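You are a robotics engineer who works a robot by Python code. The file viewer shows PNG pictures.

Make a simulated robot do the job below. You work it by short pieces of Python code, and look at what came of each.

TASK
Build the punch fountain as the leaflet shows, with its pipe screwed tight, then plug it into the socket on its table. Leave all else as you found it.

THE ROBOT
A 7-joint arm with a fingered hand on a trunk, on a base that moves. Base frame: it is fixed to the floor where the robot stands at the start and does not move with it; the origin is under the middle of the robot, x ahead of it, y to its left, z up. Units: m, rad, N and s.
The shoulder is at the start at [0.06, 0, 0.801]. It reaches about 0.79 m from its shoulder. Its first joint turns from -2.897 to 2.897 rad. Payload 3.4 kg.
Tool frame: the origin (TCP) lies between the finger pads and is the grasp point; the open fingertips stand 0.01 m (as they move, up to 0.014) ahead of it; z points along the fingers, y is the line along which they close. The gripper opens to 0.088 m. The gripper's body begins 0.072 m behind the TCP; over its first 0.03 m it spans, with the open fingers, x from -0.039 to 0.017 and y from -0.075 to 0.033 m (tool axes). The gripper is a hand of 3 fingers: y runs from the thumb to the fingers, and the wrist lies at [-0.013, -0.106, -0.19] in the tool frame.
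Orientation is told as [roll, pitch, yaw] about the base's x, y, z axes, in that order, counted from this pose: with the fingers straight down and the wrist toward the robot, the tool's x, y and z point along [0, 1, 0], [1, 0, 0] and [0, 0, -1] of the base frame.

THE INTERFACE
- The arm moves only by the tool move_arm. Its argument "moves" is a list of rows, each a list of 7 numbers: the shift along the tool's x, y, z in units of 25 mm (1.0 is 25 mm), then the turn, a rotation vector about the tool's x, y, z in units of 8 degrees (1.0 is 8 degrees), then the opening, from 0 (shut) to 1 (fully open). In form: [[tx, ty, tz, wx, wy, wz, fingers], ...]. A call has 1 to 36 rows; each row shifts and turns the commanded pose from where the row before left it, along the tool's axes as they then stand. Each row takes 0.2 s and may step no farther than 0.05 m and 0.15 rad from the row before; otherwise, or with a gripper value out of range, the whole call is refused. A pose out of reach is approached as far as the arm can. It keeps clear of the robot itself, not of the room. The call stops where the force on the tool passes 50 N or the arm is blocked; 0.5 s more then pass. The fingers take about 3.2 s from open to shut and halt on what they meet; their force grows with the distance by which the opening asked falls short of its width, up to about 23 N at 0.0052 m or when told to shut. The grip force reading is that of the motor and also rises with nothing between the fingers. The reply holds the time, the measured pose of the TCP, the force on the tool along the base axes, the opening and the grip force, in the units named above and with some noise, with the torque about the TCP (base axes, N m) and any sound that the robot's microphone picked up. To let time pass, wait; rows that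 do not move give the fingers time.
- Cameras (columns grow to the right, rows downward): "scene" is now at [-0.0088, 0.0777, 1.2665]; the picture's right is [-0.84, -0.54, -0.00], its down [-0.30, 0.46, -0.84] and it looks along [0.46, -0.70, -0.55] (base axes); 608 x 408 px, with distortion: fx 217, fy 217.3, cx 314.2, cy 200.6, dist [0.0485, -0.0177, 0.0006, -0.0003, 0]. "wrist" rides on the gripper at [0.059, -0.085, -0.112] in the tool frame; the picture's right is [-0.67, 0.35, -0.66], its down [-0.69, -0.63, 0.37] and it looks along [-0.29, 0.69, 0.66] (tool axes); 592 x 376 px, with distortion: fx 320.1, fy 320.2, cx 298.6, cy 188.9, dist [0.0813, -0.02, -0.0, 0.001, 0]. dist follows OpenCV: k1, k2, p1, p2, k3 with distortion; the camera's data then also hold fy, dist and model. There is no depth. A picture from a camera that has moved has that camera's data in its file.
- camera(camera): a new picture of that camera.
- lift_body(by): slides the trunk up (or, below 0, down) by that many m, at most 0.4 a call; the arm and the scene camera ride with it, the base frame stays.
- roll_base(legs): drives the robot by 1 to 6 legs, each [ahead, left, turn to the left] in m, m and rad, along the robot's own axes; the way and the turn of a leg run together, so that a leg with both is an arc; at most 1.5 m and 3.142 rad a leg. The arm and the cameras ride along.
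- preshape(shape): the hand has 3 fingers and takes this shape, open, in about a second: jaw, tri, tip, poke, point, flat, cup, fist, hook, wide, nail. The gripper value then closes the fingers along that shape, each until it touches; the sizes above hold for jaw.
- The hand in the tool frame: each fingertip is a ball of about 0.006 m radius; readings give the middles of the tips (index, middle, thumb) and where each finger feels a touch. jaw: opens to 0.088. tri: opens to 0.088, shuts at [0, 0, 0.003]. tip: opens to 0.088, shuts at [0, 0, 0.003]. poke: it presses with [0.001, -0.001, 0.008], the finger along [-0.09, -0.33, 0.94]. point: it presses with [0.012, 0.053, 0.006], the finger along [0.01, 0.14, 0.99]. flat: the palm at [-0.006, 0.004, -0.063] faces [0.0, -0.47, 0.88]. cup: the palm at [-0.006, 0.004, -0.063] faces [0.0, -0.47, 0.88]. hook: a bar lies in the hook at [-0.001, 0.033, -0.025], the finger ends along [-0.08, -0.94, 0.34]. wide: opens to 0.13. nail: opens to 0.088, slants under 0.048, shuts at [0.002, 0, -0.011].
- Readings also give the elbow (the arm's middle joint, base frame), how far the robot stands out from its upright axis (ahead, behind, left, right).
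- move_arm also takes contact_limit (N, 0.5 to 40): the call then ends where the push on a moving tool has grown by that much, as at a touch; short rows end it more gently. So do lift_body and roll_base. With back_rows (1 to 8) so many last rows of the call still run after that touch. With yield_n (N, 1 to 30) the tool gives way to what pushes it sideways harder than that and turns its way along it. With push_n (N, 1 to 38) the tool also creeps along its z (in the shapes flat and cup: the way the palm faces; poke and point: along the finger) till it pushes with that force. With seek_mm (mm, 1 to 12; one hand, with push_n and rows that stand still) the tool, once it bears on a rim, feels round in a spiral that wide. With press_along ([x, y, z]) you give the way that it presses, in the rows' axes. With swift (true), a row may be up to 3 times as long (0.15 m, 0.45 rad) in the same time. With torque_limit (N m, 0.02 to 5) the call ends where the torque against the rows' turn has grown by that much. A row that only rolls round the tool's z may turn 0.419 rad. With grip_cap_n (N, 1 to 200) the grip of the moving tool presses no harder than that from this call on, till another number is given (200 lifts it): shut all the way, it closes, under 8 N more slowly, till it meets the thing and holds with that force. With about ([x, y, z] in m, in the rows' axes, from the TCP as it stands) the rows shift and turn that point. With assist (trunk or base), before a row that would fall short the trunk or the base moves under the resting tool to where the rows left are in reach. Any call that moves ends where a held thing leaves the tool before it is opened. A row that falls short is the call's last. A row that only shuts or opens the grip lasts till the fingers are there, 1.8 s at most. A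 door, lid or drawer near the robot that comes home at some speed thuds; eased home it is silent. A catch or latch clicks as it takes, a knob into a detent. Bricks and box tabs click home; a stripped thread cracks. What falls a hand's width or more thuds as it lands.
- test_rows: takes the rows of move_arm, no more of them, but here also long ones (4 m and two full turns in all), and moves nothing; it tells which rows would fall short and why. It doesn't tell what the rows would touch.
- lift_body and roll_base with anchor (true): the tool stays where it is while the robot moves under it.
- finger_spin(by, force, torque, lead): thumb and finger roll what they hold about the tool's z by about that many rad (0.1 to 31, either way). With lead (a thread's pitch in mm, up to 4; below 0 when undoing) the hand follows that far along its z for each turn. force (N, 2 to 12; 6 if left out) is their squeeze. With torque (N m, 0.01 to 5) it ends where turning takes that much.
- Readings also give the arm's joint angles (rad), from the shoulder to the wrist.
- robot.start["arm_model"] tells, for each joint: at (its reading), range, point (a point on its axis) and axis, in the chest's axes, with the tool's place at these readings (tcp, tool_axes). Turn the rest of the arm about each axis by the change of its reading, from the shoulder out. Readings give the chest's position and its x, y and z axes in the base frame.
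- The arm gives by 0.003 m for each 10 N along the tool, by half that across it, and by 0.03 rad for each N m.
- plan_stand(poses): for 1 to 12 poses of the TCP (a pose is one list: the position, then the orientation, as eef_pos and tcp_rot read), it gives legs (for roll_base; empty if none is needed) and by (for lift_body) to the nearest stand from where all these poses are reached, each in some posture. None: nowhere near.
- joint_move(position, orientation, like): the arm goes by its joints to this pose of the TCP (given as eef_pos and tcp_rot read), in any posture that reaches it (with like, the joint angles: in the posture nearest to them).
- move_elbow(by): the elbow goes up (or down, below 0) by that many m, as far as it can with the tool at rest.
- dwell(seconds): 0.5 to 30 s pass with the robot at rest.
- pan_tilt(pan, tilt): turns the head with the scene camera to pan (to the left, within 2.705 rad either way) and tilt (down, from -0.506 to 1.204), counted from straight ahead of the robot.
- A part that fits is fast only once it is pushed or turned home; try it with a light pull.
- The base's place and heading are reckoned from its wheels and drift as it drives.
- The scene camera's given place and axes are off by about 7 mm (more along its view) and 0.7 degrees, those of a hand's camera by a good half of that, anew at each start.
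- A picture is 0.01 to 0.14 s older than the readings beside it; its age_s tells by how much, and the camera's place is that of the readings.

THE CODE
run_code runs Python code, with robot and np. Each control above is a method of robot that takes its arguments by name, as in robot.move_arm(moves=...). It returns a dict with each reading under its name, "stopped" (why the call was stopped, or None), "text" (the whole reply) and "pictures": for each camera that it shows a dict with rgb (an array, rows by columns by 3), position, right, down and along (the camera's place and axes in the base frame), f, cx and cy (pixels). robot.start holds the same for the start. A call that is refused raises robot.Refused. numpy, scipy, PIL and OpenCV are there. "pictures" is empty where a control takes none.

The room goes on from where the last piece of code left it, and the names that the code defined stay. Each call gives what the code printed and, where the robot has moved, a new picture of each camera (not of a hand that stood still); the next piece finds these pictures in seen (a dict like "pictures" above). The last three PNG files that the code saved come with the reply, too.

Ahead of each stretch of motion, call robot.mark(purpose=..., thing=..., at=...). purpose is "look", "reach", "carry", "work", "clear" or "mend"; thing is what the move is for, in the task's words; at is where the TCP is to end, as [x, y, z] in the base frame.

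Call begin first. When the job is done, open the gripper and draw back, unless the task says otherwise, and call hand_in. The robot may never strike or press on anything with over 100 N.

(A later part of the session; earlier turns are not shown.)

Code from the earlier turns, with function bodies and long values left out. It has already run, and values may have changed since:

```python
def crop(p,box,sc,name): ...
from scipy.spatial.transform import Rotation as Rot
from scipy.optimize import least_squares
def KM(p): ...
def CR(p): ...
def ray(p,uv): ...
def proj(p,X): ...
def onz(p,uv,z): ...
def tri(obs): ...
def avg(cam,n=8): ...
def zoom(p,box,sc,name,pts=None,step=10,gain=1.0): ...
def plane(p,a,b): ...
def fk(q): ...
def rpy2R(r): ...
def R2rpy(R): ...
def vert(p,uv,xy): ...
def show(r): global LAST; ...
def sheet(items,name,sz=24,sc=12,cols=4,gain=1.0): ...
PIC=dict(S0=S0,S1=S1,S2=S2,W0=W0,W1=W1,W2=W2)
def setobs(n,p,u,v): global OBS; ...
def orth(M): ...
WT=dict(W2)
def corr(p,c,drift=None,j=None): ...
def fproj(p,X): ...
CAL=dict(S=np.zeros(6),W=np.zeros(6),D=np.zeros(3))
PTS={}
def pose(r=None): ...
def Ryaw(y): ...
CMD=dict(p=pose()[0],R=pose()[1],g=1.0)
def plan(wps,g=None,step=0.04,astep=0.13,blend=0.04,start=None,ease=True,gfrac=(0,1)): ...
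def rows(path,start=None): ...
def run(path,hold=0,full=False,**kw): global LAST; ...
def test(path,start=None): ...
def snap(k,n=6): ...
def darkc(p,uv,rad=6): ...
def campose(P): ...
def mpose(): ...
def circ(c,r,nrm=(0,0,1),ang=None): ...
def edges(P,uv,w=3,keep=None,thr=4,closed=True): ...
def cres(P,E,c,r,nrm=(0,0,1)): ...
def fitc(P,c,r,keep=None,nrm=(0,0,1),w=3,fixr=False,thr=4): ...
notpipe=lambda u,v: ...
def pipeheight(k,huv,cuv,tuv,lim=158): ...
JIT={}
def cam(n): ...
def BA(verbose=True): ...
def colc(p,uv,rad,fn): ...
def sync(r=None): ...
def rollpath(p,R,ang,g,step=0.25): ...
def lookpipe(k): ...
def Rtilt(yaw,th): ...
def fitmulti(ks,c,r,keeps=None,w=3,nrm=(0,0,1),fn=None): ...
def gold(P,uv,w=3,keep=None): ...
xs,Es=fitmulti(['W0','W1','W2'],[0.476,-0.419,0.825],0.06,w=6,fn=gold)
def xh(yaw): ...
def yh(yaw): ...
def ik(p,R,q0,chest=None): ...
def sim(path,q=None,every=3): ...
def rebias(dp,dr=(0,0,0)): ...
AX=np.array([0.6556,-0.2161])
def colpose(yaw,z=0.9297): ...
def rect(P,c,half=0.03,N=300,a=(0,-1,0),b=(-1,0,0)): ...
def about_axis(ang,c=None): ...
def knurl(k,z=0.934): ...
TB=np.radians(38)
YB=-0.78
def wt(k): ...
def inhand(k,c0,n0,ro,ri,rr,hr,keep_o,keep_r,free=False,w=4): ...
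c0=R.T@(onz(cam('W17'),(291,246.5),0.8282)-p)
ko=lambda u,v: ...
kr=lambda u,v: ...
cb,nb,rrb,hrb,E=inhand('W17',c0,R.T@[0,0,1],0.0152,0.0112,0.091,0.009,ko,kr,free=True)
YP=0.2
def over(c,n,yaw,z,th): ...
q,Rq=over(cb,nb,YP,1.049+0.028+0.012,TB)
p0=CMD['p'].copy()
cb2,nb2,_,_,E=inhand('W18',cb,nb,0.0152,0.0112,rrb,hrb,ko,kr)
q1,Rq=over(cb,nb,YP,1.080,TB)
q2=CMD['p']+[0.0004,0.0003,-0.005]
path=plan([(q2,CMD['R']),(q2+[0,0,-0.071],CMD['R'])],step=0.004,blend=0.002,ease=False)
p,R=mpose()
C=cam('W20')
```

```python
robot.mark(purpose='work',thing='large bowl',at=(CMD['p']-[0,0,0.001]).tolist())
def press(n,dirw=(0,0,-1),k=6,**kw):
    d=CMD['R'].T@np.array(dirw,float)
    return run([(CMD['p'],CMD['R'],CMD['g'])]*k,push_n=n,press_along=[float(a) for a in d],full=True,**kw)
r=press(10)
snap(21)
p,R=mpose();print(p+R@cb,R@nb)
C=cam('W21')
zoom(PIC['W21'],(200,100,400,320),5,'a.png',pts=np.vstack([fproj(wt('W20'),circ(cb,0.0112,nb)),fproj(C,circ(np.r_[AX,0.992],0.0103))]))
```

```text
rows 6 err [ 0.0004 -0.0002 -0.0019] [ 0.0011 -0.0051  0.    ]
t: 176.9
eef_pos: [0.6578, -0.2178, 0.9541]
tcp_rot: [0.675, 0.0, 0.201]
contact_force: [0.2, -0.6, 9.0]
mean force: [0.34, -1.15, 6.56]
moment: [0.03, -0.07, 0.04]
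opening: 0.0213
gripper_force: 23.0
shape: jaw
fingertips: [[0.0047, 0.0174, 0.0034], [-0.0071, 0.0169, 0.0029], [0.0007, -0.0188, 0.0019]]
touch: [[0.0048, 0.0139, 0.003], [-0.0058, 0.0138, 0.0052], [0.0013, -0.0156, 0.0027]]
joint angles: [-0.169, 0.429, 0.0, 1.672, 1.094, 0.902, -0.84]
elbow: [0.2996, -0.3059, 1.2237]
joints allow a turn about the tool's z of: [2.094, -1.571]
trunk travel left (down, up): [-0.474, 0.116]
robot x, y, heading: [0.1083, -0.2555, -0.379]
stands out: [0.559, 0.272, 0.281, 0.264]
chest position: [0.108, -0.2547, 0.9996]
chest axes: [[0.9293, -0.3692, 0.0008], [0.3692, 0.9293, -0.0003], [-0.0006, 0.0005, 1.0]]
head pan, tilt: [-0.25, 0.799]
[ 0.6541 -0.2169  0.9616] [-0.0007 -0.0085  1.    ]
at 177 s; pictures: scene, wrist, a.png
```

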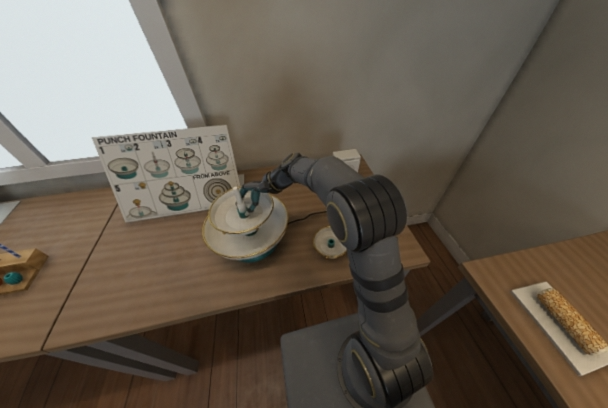

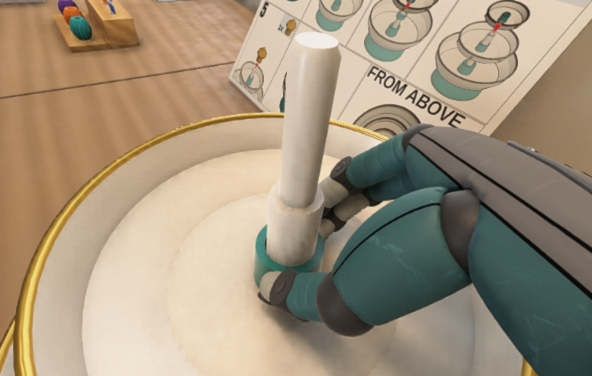

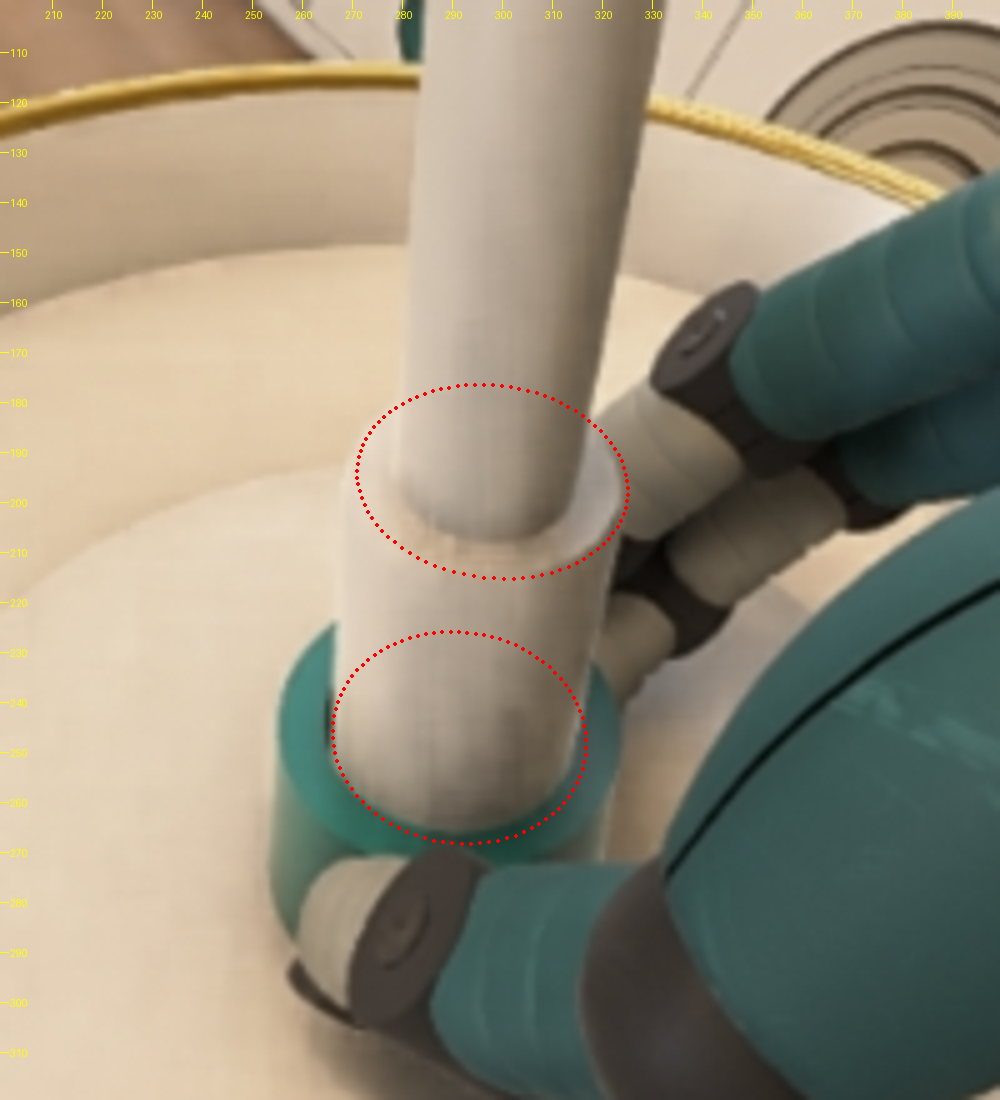

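```python
TS=np.radians(32);YS=0.1
gs=np.array([0.4757,-0.4188,0.8235])
p0=CMD['p']+[0,0,0.002]
robot.mark(purpose='clear',thing='large bowl',at=(p0-0.045*xh(YP)+[0,0,0.06]).tolist())
r=run([(p0,CMD['R'],0.55)]);sync()
path=plan([(CMD['p']-0.045*xh(YP)+[0,0,0.062],CMD['R']),(gs+[0.02,0.02,0.17],Rtilt(YS,TS)),(gs+[0,0,0.04],Rtilt(YS,TS))],g=0.5,blend=0.05)
sim(path+plan([(gs,Rtilt(YS,TS))],start=path[-1][:2]),every=2);test(path)
print(np.array([np.r_[np.linalg.norm(a[0][:2]-AX),a[0][2]] for a in path]).T)
robot.mark(purpose='reach',thing='small bowl',at=gs.tolist())
r=run(path,full=True)
snap(22);C=cam('W22');print(mpose()[0]-CMD['p'])
zoom(PIC['W22'],(0,0,592,376),2,'a.png',step=40,pts=np.vstack([fproj(C,circ(PTS['sb'],0.0113)),fproj(C,circ(xs[:3],xs[3]))]))
zoom(PIC['S22'],(190,130,400,280),5.5,'b.png',gain=1.3)
```

```text
rows 1 err [-0.0006 -0.0001 -0.0044] [-0.0029  0.0041 -0.0004]
{'stopped': None, 't': 177.8, 'eef_pos': [0.6568, -0.2179, 0.9519], 'tcp_rot': [0.674, 0.006, 0.199], 'contact_force': [0.3, -0.2, 0.8], 'moment': [0.01, 0.0, 0.01], 'opening': 0.03, 'gripper_force': 0.1, 'joint angles': [-0.169, 0.429, 0.0, 1.676, 1.093, 0.901, -0.838]}
0 [-0.16  0.42 -0.01  1.65  1.07  0.93 -0.81] e 0.0000 elbow [ 0.3  -0.31  1.22] wrist [ 0.58 -0.37  1.1 ]
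2 [-0.1   0.38 -0.07  1.56  1.    1.09 -0.74] e 0.0000 elbow [ 0.29 -0.31  1.23] wrist [ 0.57 -0.42  1.15]
4 [-0.01  0.21 -0.13  1.78  0.99  1.12 -0.88] e 0.0000 elbow [ 0.25 -0.31  1.25] wrist [ 0.5  -0.46  1.15]
6 [ 0.09  0.09 -0.22  1.95  0.95  1.18 -1.03] e 0.0000 elbow [ 0.21 -0.31  1.26] wrist [ 0.44 -0.5   1.15]
8 [ 0.18  0.14 -0.29  2.07  0.98  1.17 -1.27] e 0.0000 elbow [ 0.22 -0.32  1.25] wrist [ 0.39 -0.53  1.1 ]
10 [ 0.23  0.3  -0.28  2.12  1.08  1.11 -1.5 ] e 0.0000 elbow [ 0.25 -0.35  1.24] wrist [ 0.38 -0.54  1.03]
12 [ 0.27  0.46 -0.26  2.12  1.18  1.06 -1.67] e 0.0000 elbow [ 0.28 -0.37  1.22] wrist [ 0.38 -0.54  0.98]
every row is in reach
fingertips at the last pose, as now bent (base frame): [[0.503, -0.409, 0.864], [0.503, -0.42, 0.856], [0.448, -0.418, 0.862]]
[[0.0107 0.0275 0.0559 0.0892 0.1255 0.1633 0.2018 0.2362 0.2535 0.2619 0.268  0.271 ]
 [0.9635 0.9867 1.0082 1.0085 1.0048 1.0011 0.9971 0.9796 0.9444 0.9055 0.8775 0.8635]]
rows 12 err [0.0006 0.001  0.0003] [-0.0039 -0.0064 -0.002 ]
t: 181.7
eef_pos: [0.4763, -0.4178, 0.8638]
tcp_rot: [0.554, -0.006, 0.098]
contact_force: [0.3, -0.4, -0.1]
moment: [0.02, -0.02, 0.03]
opening: 0.0442
gripper_force: 0.0
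shape: jaw
fingertips: [[0.0048, 0.0268, 0.003], [-0.01, 0.0278, 0.0027], [0.0005, -0.0288, 0.0033]]
joint angles: [0.262, 0.335, -0.255, 2.124, 1.103, 1.087, -1.545]
elbow: [0.2529, -0.3545, 1.2379]
joints allow a turn about the tool's z of: [3.84, -2.618]
trunk travel left (down, up): [-0.474, 0.116]
robot x, y, heading: [0.1083, -0.2555, -0.379]
stands out: [0.466, 0.272, 0.281, 0.264]
chest position: [0.1089, -0.2552, 1.0009]
chest axes: [[0.9293, -0.3692, 0.0003], [0.3692, 0.9293, -0.0003], [-0.0002, 0.0004, 1.0]]
head pan, tilt: [-0.25, 0.799]
[0.0003 0.0019 0.0001]
at 182 s; pictures: scene, wrist, a.png, b.png
```

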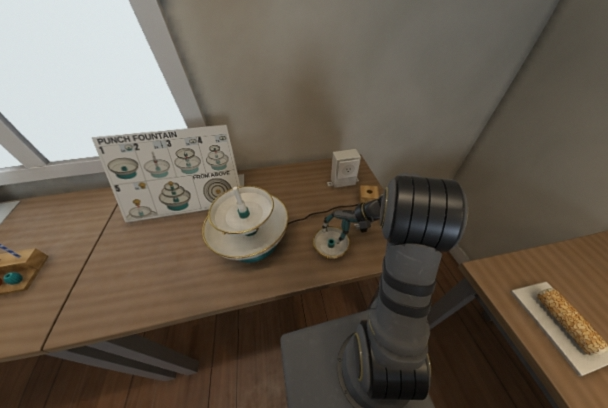

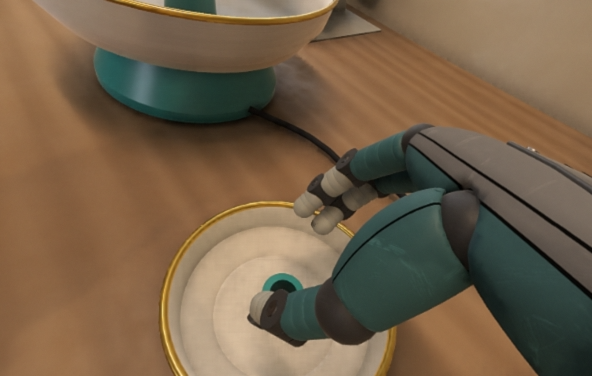

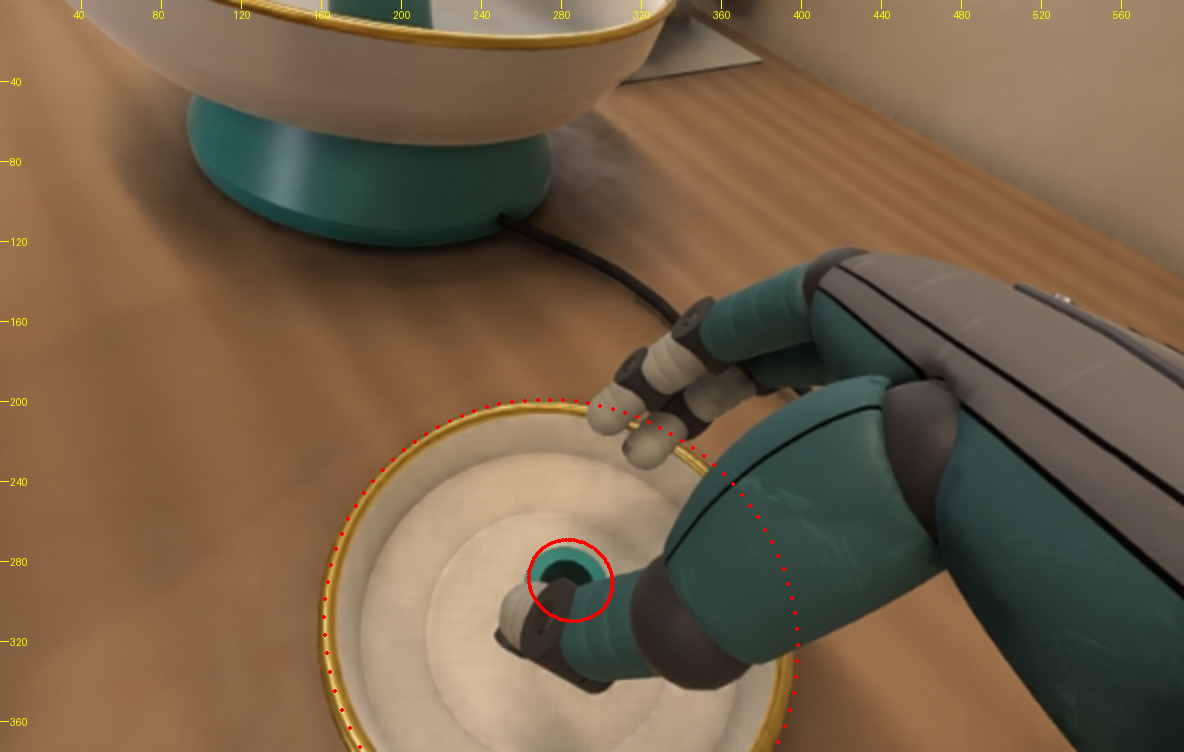

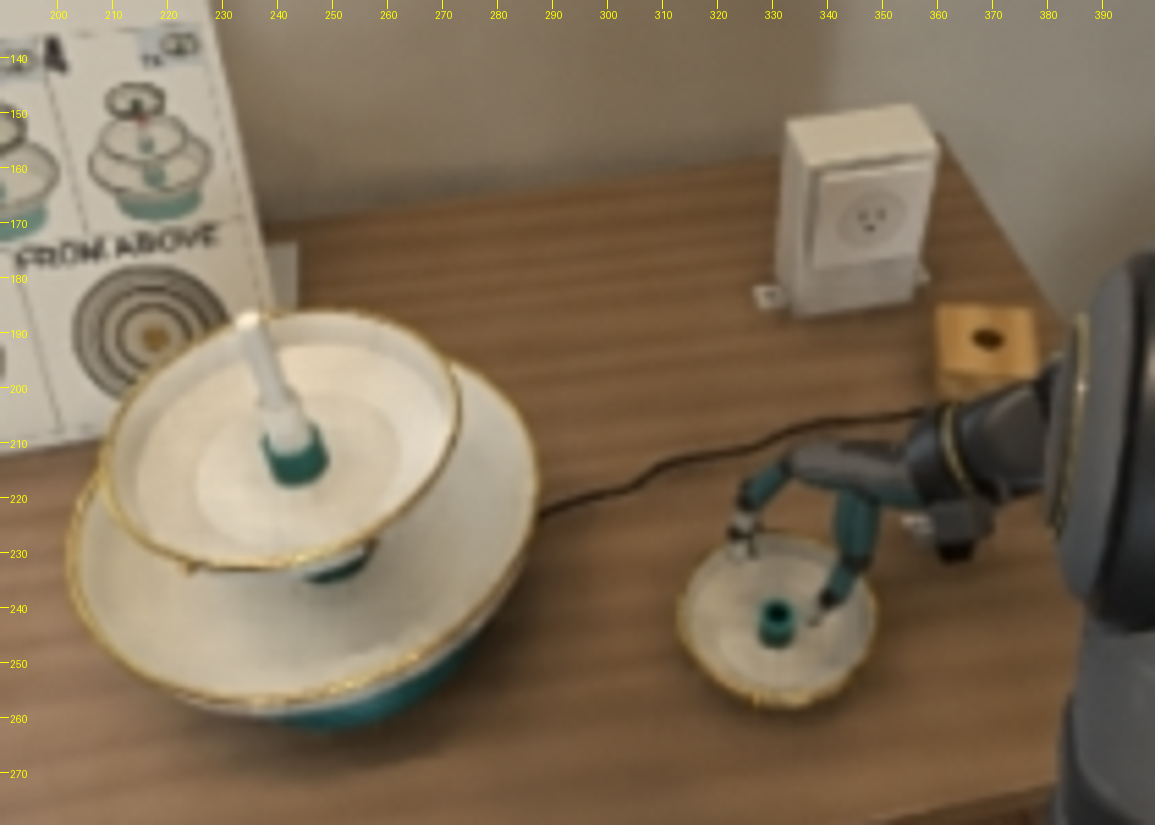

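```python
C=cam('W22');h0=onz(C,(282.5,292),0.8285)
c,rr,Ea=fitc(C,h0,0.0112,lambda u,v:v<284,w=2,fixr=True);c_,rr,Eb=fitc(C,h0,0.0072,lambda u,v:v<285,w=2,fixr=True)
setobs('sb','W22',*fproj(C,(c+c_)/2));BA(verbose=['sb','hub','ctop','gnd'])
xs,Es=fitmulti(['W0','W1','W2','W22'],xs[:3],xs[3],w=6,fn=gold)
print(onz(corr(PIC['W22'],CAL['W']),fproj(C,(c+c_)/2),PTS['sb'][2]))
zoom(PIC['W22'],(240,250,330,330),9,'a.png',pts=np.vstack([Ea,Eb]))
```

```text
circle [ 0.4738 -0.4186  0.8285] r 0.0112 uv [283.102  292.2176] n 33 med 0.01
circle [ 0.4739 -0.4186  0.8285] r 0.0072 uv [283.1058 292.1986] n 28 med 0.08
ctop [ 0.4421 -0.6383  0.8413] [0.0011 0.001  0.0017]
gnd [ 0.6629 -0.6535  0.8929] [0.0009 0.0008 0.0014]
hub [ 0.6559 -0.2158  0.8844] [0.0007 0.0006 0.0012]
sb [ 0.4748 -0.4184  0.8291] [0.0012 0.0007 0.0015]
{'S': array([-0.0112, -0.0032,  0.0032,  0.002 , -0.0021, -0.0006]), 'W': array([ 0.0025,  0.0013, -0.0003, -0.0028, -0.0005,  0.0025]), 'D': array([ 0.0016, -0.0037,  0.0004])} [0.0025 0.0028 0.002  0.0024 0.002  0.0015 0.002  0.0018 0.0015 0.0006 0.0006 0.0009 0.0015 0.0019 0.0024]
rms 0.4646586854997849 [] tool/known [ 1.8  0.6 -0.6 -0.8  0.6  1.  -1.6  0.4  0.2 -0.4]
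W0 [-0.2 -0.6 -0.1  0.4 -0.4  0.3]; W1 [-0.4  0.3  0.2 -0.1  0.1  0. ]; W10 [-0.5  0.1 -0.2 -0.  -1.2 -0.1]; W16 [ 0.3 -0.2  0.2  0.4  0.3 -0.5]; W2 [-0.  -0.  -0.3 -0.3 -0.  -0. ]; W22 [ 0.  -0.3 -0.   0.9  0.1  0.3]; W3 [-0.1  0.7  0.2 -0.8  0.3 -0.1]; W4 [ 0.2  0.   0.2  0.1  0.1 -0.2]; W6 [ 0.5 -0.2 -0.   0.1  0.8  0.1]; W7 [ 0.2  0.3  0.2 -0.2  0.3 -0.2]; W8 [ 0.1  0.4  0.  -0.5  0.1 -0.2]; W9 [-0.8 -0.2 -0.1  0.3 -1.3  0.3]; 
circle [ 0.4764 -0.4199  0.8313  0.0593] [29, 88, 34, 32] med 0.48
[ 0.4737 -0.4185  0.8291]
at 182 s; pictures: a.png
```

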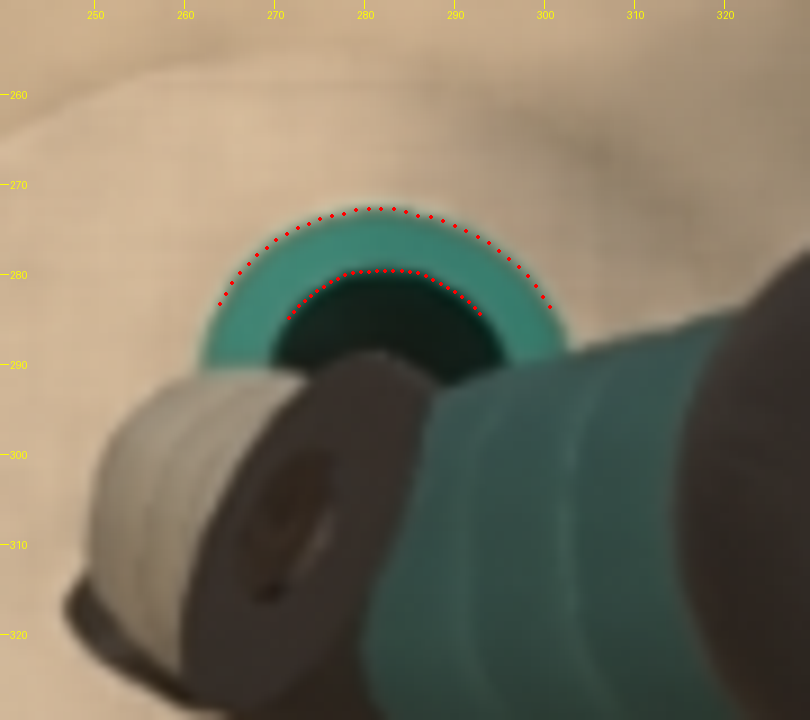

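```python
rebias(np.array([0.0004,0.0013,0.0]),[-0.002,-0.004,0])
gs=np.array([0.4746,-0.4187,0.8222])-0.0007*xh(YS)+0.001*yh(YS)
r=run(plan([(gs,Rtilt(YS,TS))],g=0.4,step=0.015));print(r.get('touch'),mpose()[0]-CMD['p'])
if not r['stopped'] and abs(r['contact_force'][2])<3:
    r=run([(CMD['p'],CMD['R'],0.0)],hold=2,full=True)
snap(23);C=cam('W23')
zoom(PIC['W23'],(0,0,592,376),2,'a.png',step=40,pts=np.vstack([fproj(C,circ(PTS['sb'],0.0112)),fproj(C,circ(xs[:3],xs[3]))]))
```

```text
rows 5 err [-0.0007 -0.0003 -0.0001] [0.0014 0.0011 0.001 ]
{'stopped': None, 't': 183.2, 'eef_pos': [0.475, -0.4196, 0.8221], 'tcp_rot': [0.56, 0.001, 0.101], 'contact_force': [0.2, -0.4, 0.3], 'moment': [0.01, -0.02, -0.01], 'opening': 0.0352, 'gripper_force': 0.1, 'joint angles': [0.291, 0.466, -0.232, 2.115, 1.176, 1.054, -1.667]}
None [-0.0004 -0.0009 -0.0009]
rows 3 err [-0.0008 -0.0003 -0.0003] [-0.0005 -0.     -0.002 ]
t: 184.9
eef_pos: [0.4749, -0.4196, 0.8219]
tcp_rot: [0.558, 0.0, 0.098]
contact_force: [-0.3, -0.7, -0.5]
mean force: [-0.04, 0.0, 0.25]
moment: [-0.01, -0.01, -0.01]
opening: 0.0149
gripper_force: 23.1
shape: jaw
fingertips: [[0.0059, 0.0132, 0.0025], [-0.0091, 0.0155, 0.003], [0.0001, -0.0134, 0.0017]]
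touch: [[0.0051, 0.0092, 0.0035], [-0.0094, 0.0119, 0.0021], [-0.0016, -0.0109, 0.0016]]
joint angles: [0.291, 0.466, -0.232, 2.117, 1.176, 1.052, -1.667]
elbow: [0.2751, -0.3751, 1.2176]
joints allow a turn about the tool's z of: [4.014, -2.793]
trunk travel left (down, up): [-0.474, 0.116]
robot x, y, heading: [0.1083, -0.2555, -0.379]
stands out: [0.458, 0.272, 0.281, 0.264]
chest position: [0.1089, -0.2553, 1.0009]
chest axes: [[0.9293, -0.3692, 0.0003], [0.3692, 0.9293, -0.0003], [-0.0002, 0.0004, 1.0]]
head pan, tilt: [-0.25, 0.799]
at 185 s; pictures: scene, wrist, a.png
```

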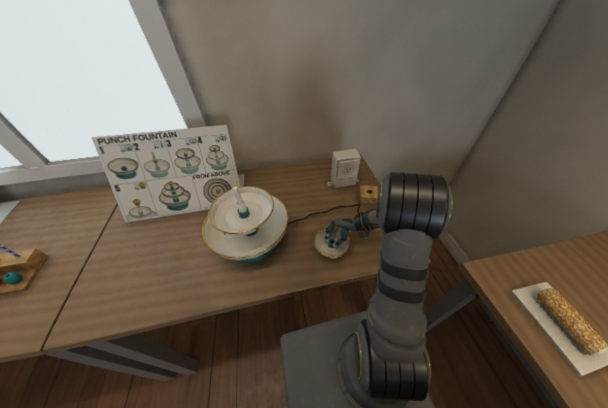

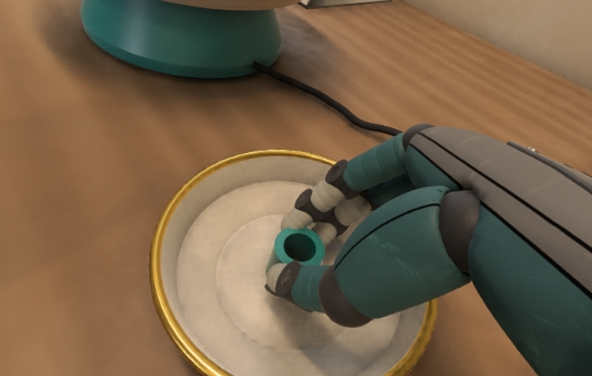

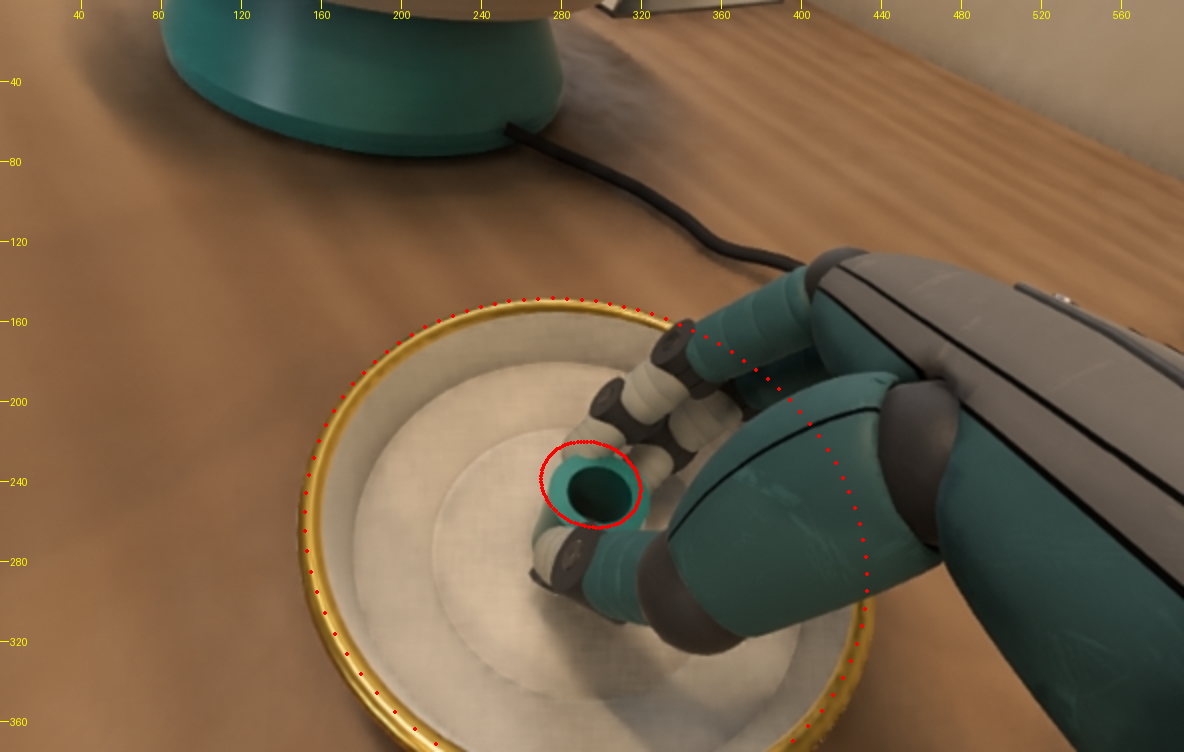

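```python
def ringfit(P,c,n,r,h,keep,w=4,thr=2.5):
    x=np.array([r,h])
    for it in range(4):
        E=edges(P,fproj(P,circ(c+x[1]*n,x[0],n)),w if it<2 else 2,keep,thr)
        so=least_squares(lambda x:cres(P,E,c+x[1]*n,x[0],n),x,loss='soft_l1',f_scale=0.3,x_scale=1e-3);x=so.x
    print('ring',x,len(E),np.median(np.abs(so.fun)));return x,E
def ringinit(P,c,n,pts):
    return least_squares(lambda x:cres(P,np.array(pts,float),c+x[1]*n,x[0],n),[0.045,-0.005],x_scale=1e-3).x
C=cam('W22');c22=onz(C,(283.1,292.2),0.8288);up=np.array([0,0,1.])
k22=lambda u,v:(u<290 and v<280) or u<245 or v>350
RINGS=[];EE=[]
for pts in([(179.5,315),(268,225.7),(196,372)],[(212.5,315),(275,256),(240,367)],[(158.5,310),(265,200),(177,374)]):
    x=ringinit(C,c22,up,pts);x,E=ringfit(C,c22,up,*x,k22,w=2);RINGS.append(x);EE.append(E)
zoom(PIC['W22'],(140,180,420,376),4,'a.png',pts=np.vstack(EE))
def inhand2(k,c0,n0,rings,w=5):
    P=wt(k);n0=np.array(n0);a=np.array([0,1.,0]);b=np.cross(n0,a)
    un=lambda x:(x[:3],(n0+x[3]*a+x[4]*b)/np.linalg.norm(n0+x[3]*a+x[4]*b))
    x=np.r_[c0,0,0]
    for it in range(5):
        c,n=un(x);Es=[edges(P,fproj(P,circ(c+h*n,r,n)),min(w,ww) if it<3 else 2,kp,2.5) for r,h,kp,ww in rings]
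        def f(x):
            c,n=un(x);return np.concatenate([cres(P,E,c+h*n,r,n) for (r,h,_,_),E in zip(rings,Es) if len(E)])
        so=least_squares(f,x,loss='soft_l1',f_scale=0.3,x_scale=1e-3);x=so.x
    c,n=un(x);print(k,'in hand',c,n,'med %.2f'%np.median(np.abs(so.fun)),[len(E) for E in Es])
    return c,n,np.vstack([E for E in Es if len(E)])
k23=lambda u,v:u<260 or v<160 or (u<285 and v<215) or v>332
RS=[(0.0112,0,lambda u,v:234<v<258,3),(0.0072,0,None,3)]+[(x[0],x[1],k23,w) for x,w in zip(RINGS,(6,6,3))]
p,R=campose(PIC['W23']);c0=R.T@(onz(cam('W23'),(299.5,246.3),0.8288)-p)
cs,ns,E=inhand2('W23',c0,R.T@up,RS);print(c0,R.T@up,R@ns)
zoom(PIC['W23'],(140,140,440,376),4,'b.png',pts=E)
```

```text
ring [ 0.0512 -0.0114] 36 0.10378461903345422
ring [ 0.0353 -0.0218] 45 0.10616492336526973
ring [0.0599 0.0022] 26 0.6373316103495186
W23 in hand [ 0.0029 -0.0012 -0.0063] [ 0.5308 -0.0074 -0.8475] med 0.20 [31, 90, 38, 46, 36]
[ 0.0033 -0.0017 -0.007 ] [ 0.5321 -0.0031 -0.8467] [-0.0042 -0.0019  1.    ]
at 185 s; pictures: a.png, b.png
```

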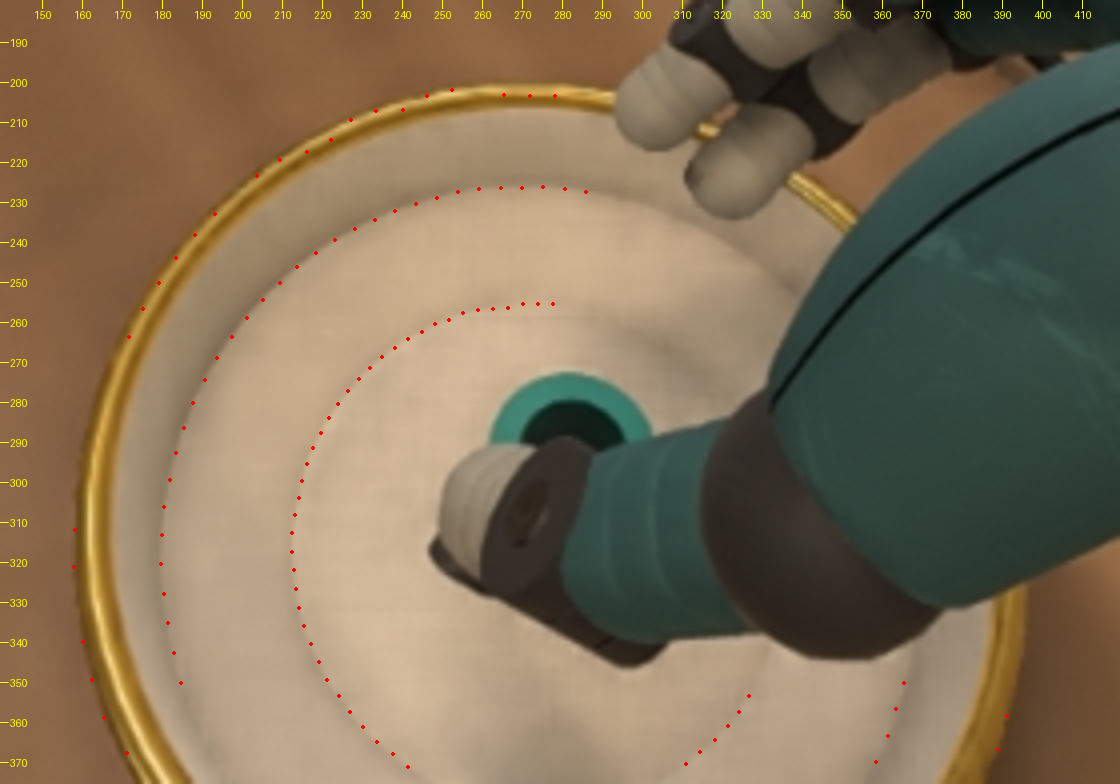

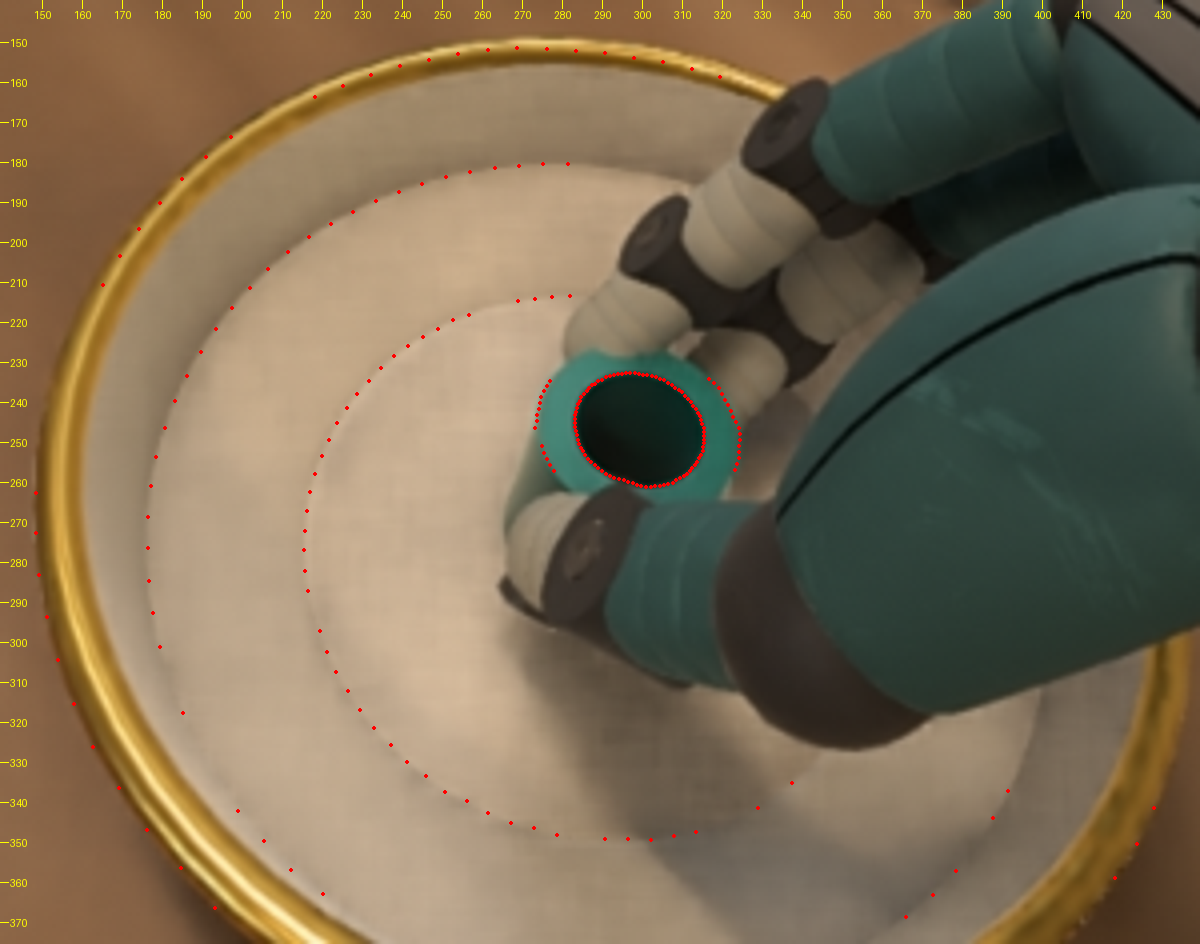

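```python
AX=np.array([0.6554,-0.2161])
q,Rq=over(cs,ns,YP,1.049+0.028+0.008,TS);print(q,R2rpy(Rq))
p0=CMD['p'].copy()
path=plan([(p0+[0,0,0.04],CMD['R']),(p0+[0.05,0.055,0.275],Rtilt(YS+0.05,TS)),(q+[0,0,0.028],Rq),(q,Rq)],blend=0.06,step=0.035)
print(np.array([np.r_[np.linalg.norm(a[0][:2]-AX),a[0][2]] for a in path]).T)
robot.mark(purpose='carry',thing='small bowl',at=over(cs,ns,YP,1.02,TS)[0].tolist())
r=run(path,hold=1,full=True)
snap(24)
cs2,ns2,E=inhand2('W24',cs,ns,RS[:4])
for p,R in(pose(),mpose()):print(p+R@cs2,R@ns2,'bottom',p+R@(cs2-0.028*ns2))
zoom(PIC['W24'],(0,0,592,376),2,'a.png',step=40,pts=E)
zoom(PIC['S24'],(180,120,335,275),6,'b.png',gain=1.3)
```

```text
[ 0.6564 -0.215   1.0781] [0.5595 0.0074 0.2   ]
[[0.2713 0.2695 0.2612 0.2511 0.2407 0.2302 0.2198 0.208  0.1862 0.1548 0.1204 0.0858 0.0513 0.0168 0.0015 0.0015]
 [0.8346 0.8594 0.893  0.926  0.959  0.992  1.0249 1.0574 1.0838 1.0977 1.1006 1.1022 1.1037 1.1027 1.0905 1.0781]]
rows 17 err [-0.0001  0.0006 -0.0002] [-0.0028  0.0011 -0.002 ]
t: 188.7
eef_pos: [0.6563, -0.2144, 1.0779]
tcp_rot: [0.557, 0.009, 0.198]
contact_force: [0.7, 0.8, -1.1]
moment: [-0.02, 0.03, -0.01]
opening: 0.015
gripper_force: 23.0
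shape: jaw
fingertips: [[0.0011, 0.0132, 0.0034], [-0.0091, 0.0155, 0.003], [-0.0028, -0.0141, 0.0016]]
touch: [[-0.0004, 0.0103, 0.0023], [-0.0088, 0.012, 0.0042], [-0.0046, -0.0113, 0.0022]]
joint angles: [-0.164, 0.279, 0.065, 1.426, 0.749, 1.044, -0.419]
elbow: [0.266, -0.2971, 1.2423]
joints allow a turn about the tool's z of: [1.571, -1.396]
trunk travel left (down, up): [-0.474, 0.116]
robot x, y, heading: [0.1083, -0.2555, -0.379]
stands out: [0.554, 0.272, 0.281, 0.264]
chest position: [0.1091, -0.2549, 1.0009]
chest axes: [[0.9293, -0.3692, 0.0002], [0.3692, 0.9293, -0.0007], [0.0001, 0.0008, 1.0]]
head pan, tilt: [-0.25, 0.799]
W24 in hand [ 0.002  -0.0017 -0.006 ] [ 0.5756 -0.0557 -0.8158] med 0.50 [18, 46, 33, 37]
[ 0.655  -0.2162  1.0841] [-0.0571  0.047   0.9973] bottom [ 0.6566 -0.2175  1.0562]
[ 0.654  -0.2168  1.0844] [-0.0539  0.047   0.9974] bottom [ 0.6556 -0.2182  1.0565]
at 189 s; pictures: scene, wrist, a.png, b.png
```

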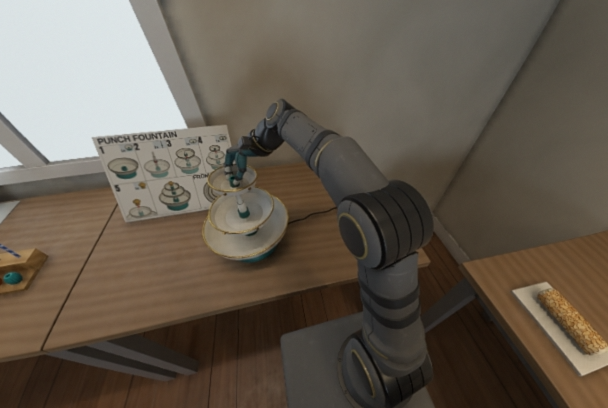

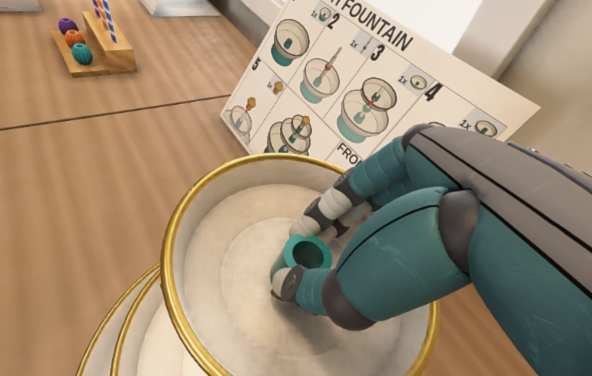

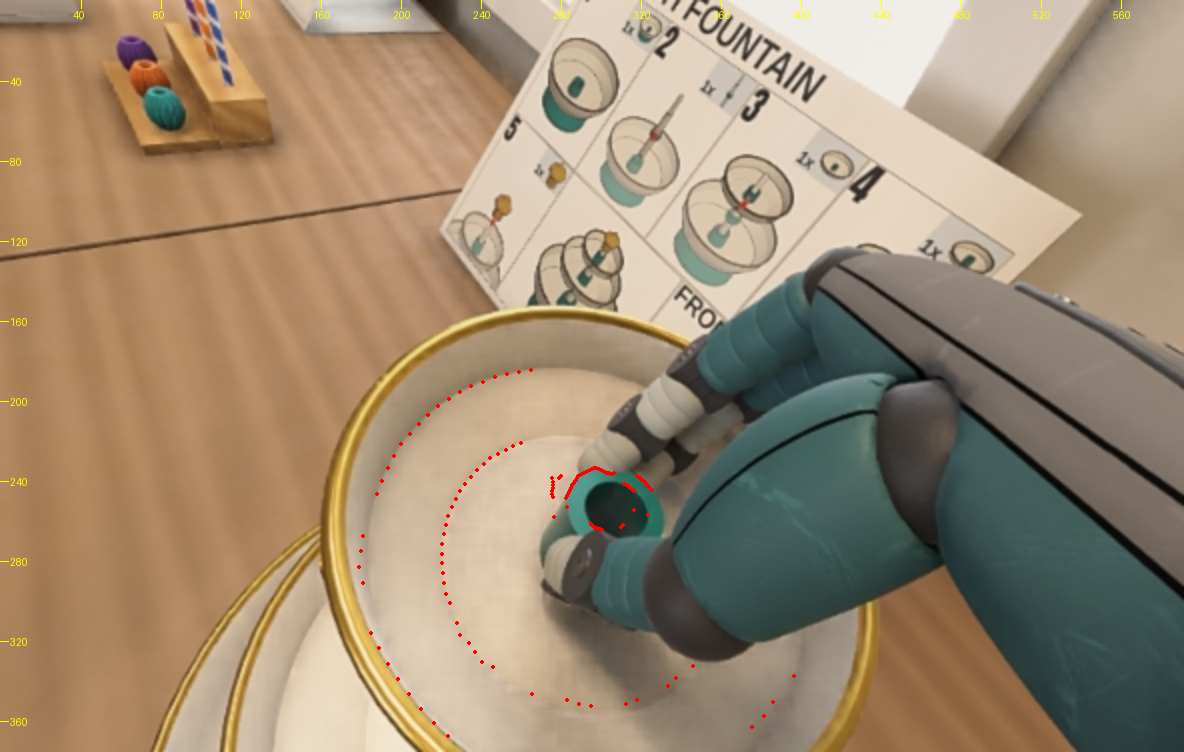

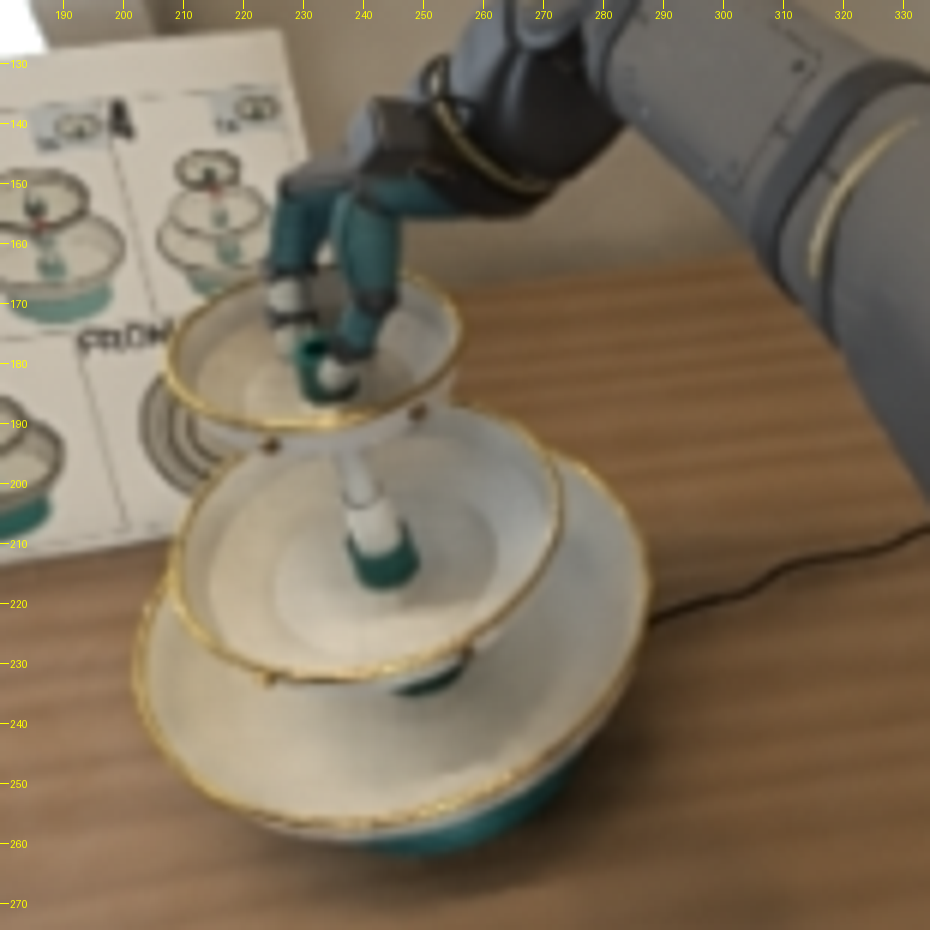

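```python
P=wt('W24');o,d=ray(P,(307.5,253.7));c0=o+d*np.linalg.norm(cs-o)
k24=lambda u,v:u<262 or v<160 or (u<290 and v<218) or v>335
RS2=[(0.0112,0,lambda u,v:243<v<262,3),(0.0072,0,lambda u,v:v<262,3)]+[(x[0],x[1],k24,w) for x,w in zip(RINGS,(6,6))]
cs2,ns2,E=inhand2('W24',c0,ns,RS2)
cs2,ns2,E=inhand2('W24',cs2,ns2,RS2,w=3)
for p,R in(pose(),mpose()):print(p+R@cs2,R@ns2,'bottom',p+R@(cs2-0.028*ns2))
zoom(PIC['W24'],(150,140,450,376),4,'a.png',pts=np.vstack([E,fproj(P,circ(cs2+0.0025*ns2,0.059,ns2))]))
p,R=mpose()
zoom(PIC['S24'],(200,150,270,220),12,'b.png',gain=1.3,pts=fproj(corr(PIC['S24'],CAL['S'],None,JIT['S2']),np.vstack([circ(p+R@(cs2+0.0025*ns2),0.059,R@ns2),p+R@cs2])))
```

```text
W24 in hand [-0.0024 -0.0015 -0.0066] [ 0.4472  0.0021 -0.8944] med 0.13 [22, 60, 31, 51]
W24 in hand [-0.0024 -0.0015 -0.0065] [ 0.4462  0.0028 -0.8949] med 0.13 [22, 61, 30, 50]
[ 0.656  -0.2201  1.0822] [ 0.0301 -0.0902  0.9955] bottom [ 0.6551 -0.2176  1.0543]
[ 0.655  -0.2207  1.0825] [ 0.033  -0.0904  0.9954] bottom [ 0.6541 -0.2182  1.0546]
at 189 s; pictures: a.png, b.png
```

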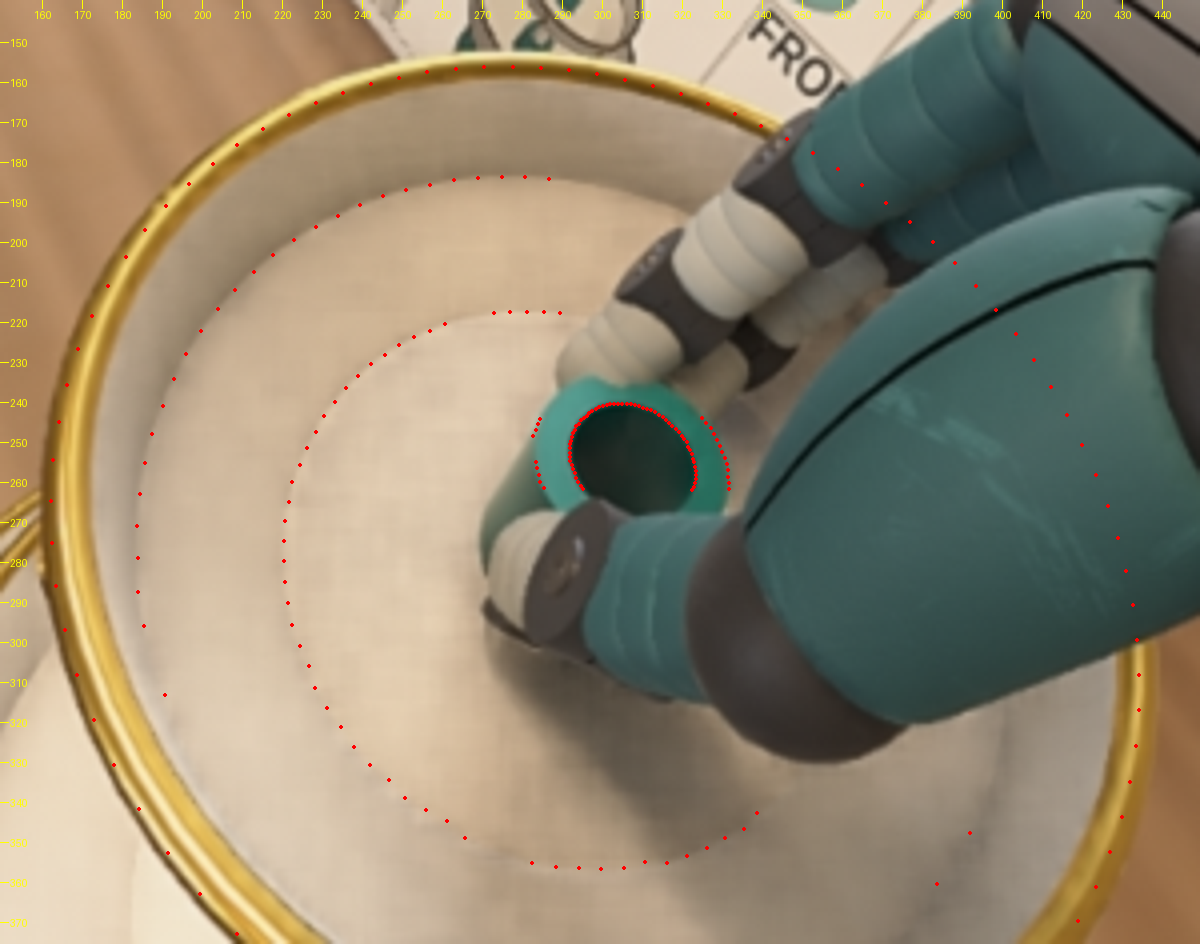

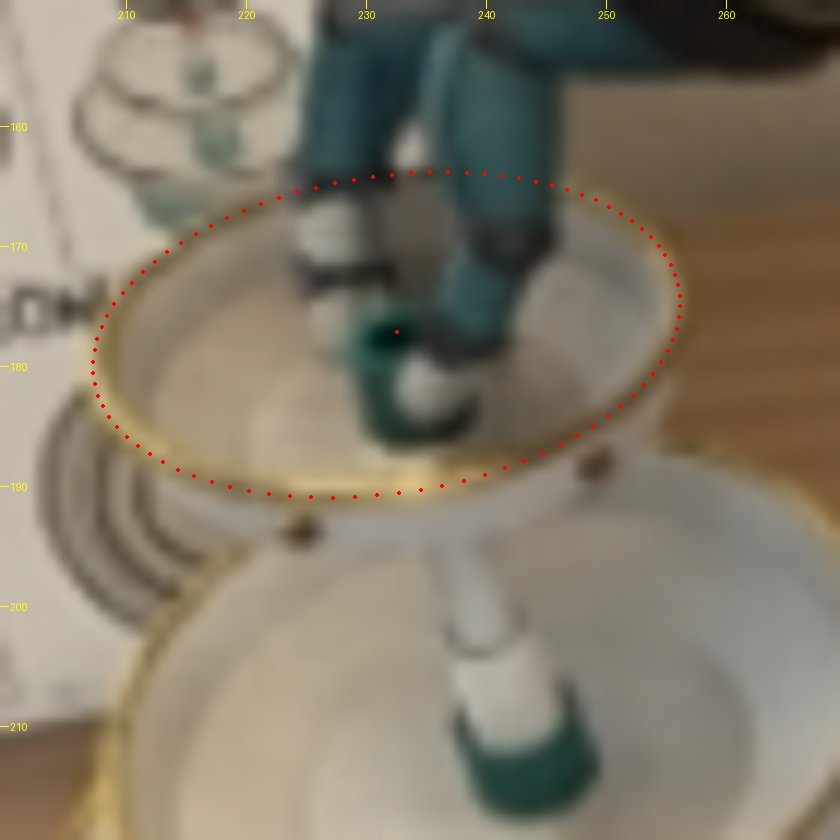

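```python
rebias(np.array([-0.0005,0.0003,0.0]))
q1,Rq=over(cs2,ns2,YP,1.081,TS);q2,_=over(cs2,ns2,YP,1.012,TS)
path=plan([(q1,Rq)],step=0.004,astep=0.04,ease=False)
path+=plan([(q1-[0,0,0.012],Rq)],step=0.002,ease=False,start=(q1,Rq))
path+=plan([(q2,Rq)],step=0.004,ease=False,start=path[-1][:2])
r=run(path,contact_limit=4,full=True)
snap(25)
cs3,ns3,E=inhand2('W25',cs2,ns2,[RS2[0]]+RS2[2:])
for p,R in(pose(),mpose()):print(p+R@cs3,R@ns3,'bottom',p+R@(cs3-0.028*ns3))
zoom(PIC['W25'],(150,140,450,376),4,'a.png',pts=E)
zoom(PIC['S25'],(180,120,335,275),6,'b.png',gain=1.3)
```

```text
rows 24 err [0.001  0.0036 0.0599] [ 0.0041 -0.0034 -0.0011]
t: 191.3
eef_pos: [0.6569, -0.2072, 1.0671]
tcp_rot: [0.466, -0.007, 0.199]
contact_force: [3.2, 7.2, 2.5]
moment: [0.07, -0.02, -0.03]
opening: 0.0075
gripper_force: 21.9
shape: jaw
fingertips: [[0.0023, 0.0007, -0.0003], [-0.0093, 0.0097, 0.0003], [-0.002, -0.0051, 0.0007]]
touch: [-, [-0.013, 0.0065, 0.0048], -]
joint angles: [-0.204, 0.248, 0.07, 1.478, 0.681, 0.958, -0.422]
elbow: [0.2607, -0.2929, 1.2441]
joints allow a turn about the tool's z of: [1.745, -1.396]
trunk travel left (down, up): [-0.474, 0.116]
robot x, y, heading: [0.1084, -0.2554, -0.379]
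stands out: [0.548, 0.272, 0.281, 0.263]
chest position: [0.1081, -0.2538, 1.0003]
chest axes: [[0.9294, -0.369, 0.0005], [0.369, 0.9294, -0.0018], [0.0002, 0.0018, 1.0]]
head pan, tilt: [-0.25, 0.799]
stopped in row 11: the force on the tool changed by as much as was asked; the commanded pose now lies on the row's line, as far along as the tool got
W25 in hand [-0.0027 -0.0017 -0.0045] [ 0.4724 -0.019  -0.8812] med 0.84 [16, 22, 10]
[ 0.6561 -0.2119  1.0699] [-0.0306  0.0205  0.9993] bottom [ 0.657  -0.2125  1.0419]
[ 0.6568 -0.212   1.0706] [-0.0289  0.0176  0.9994] bottom [ 0.6576 -0.2125  1.0427]
at 191 s; pictures: scene, wrist, a.png, b.png
```

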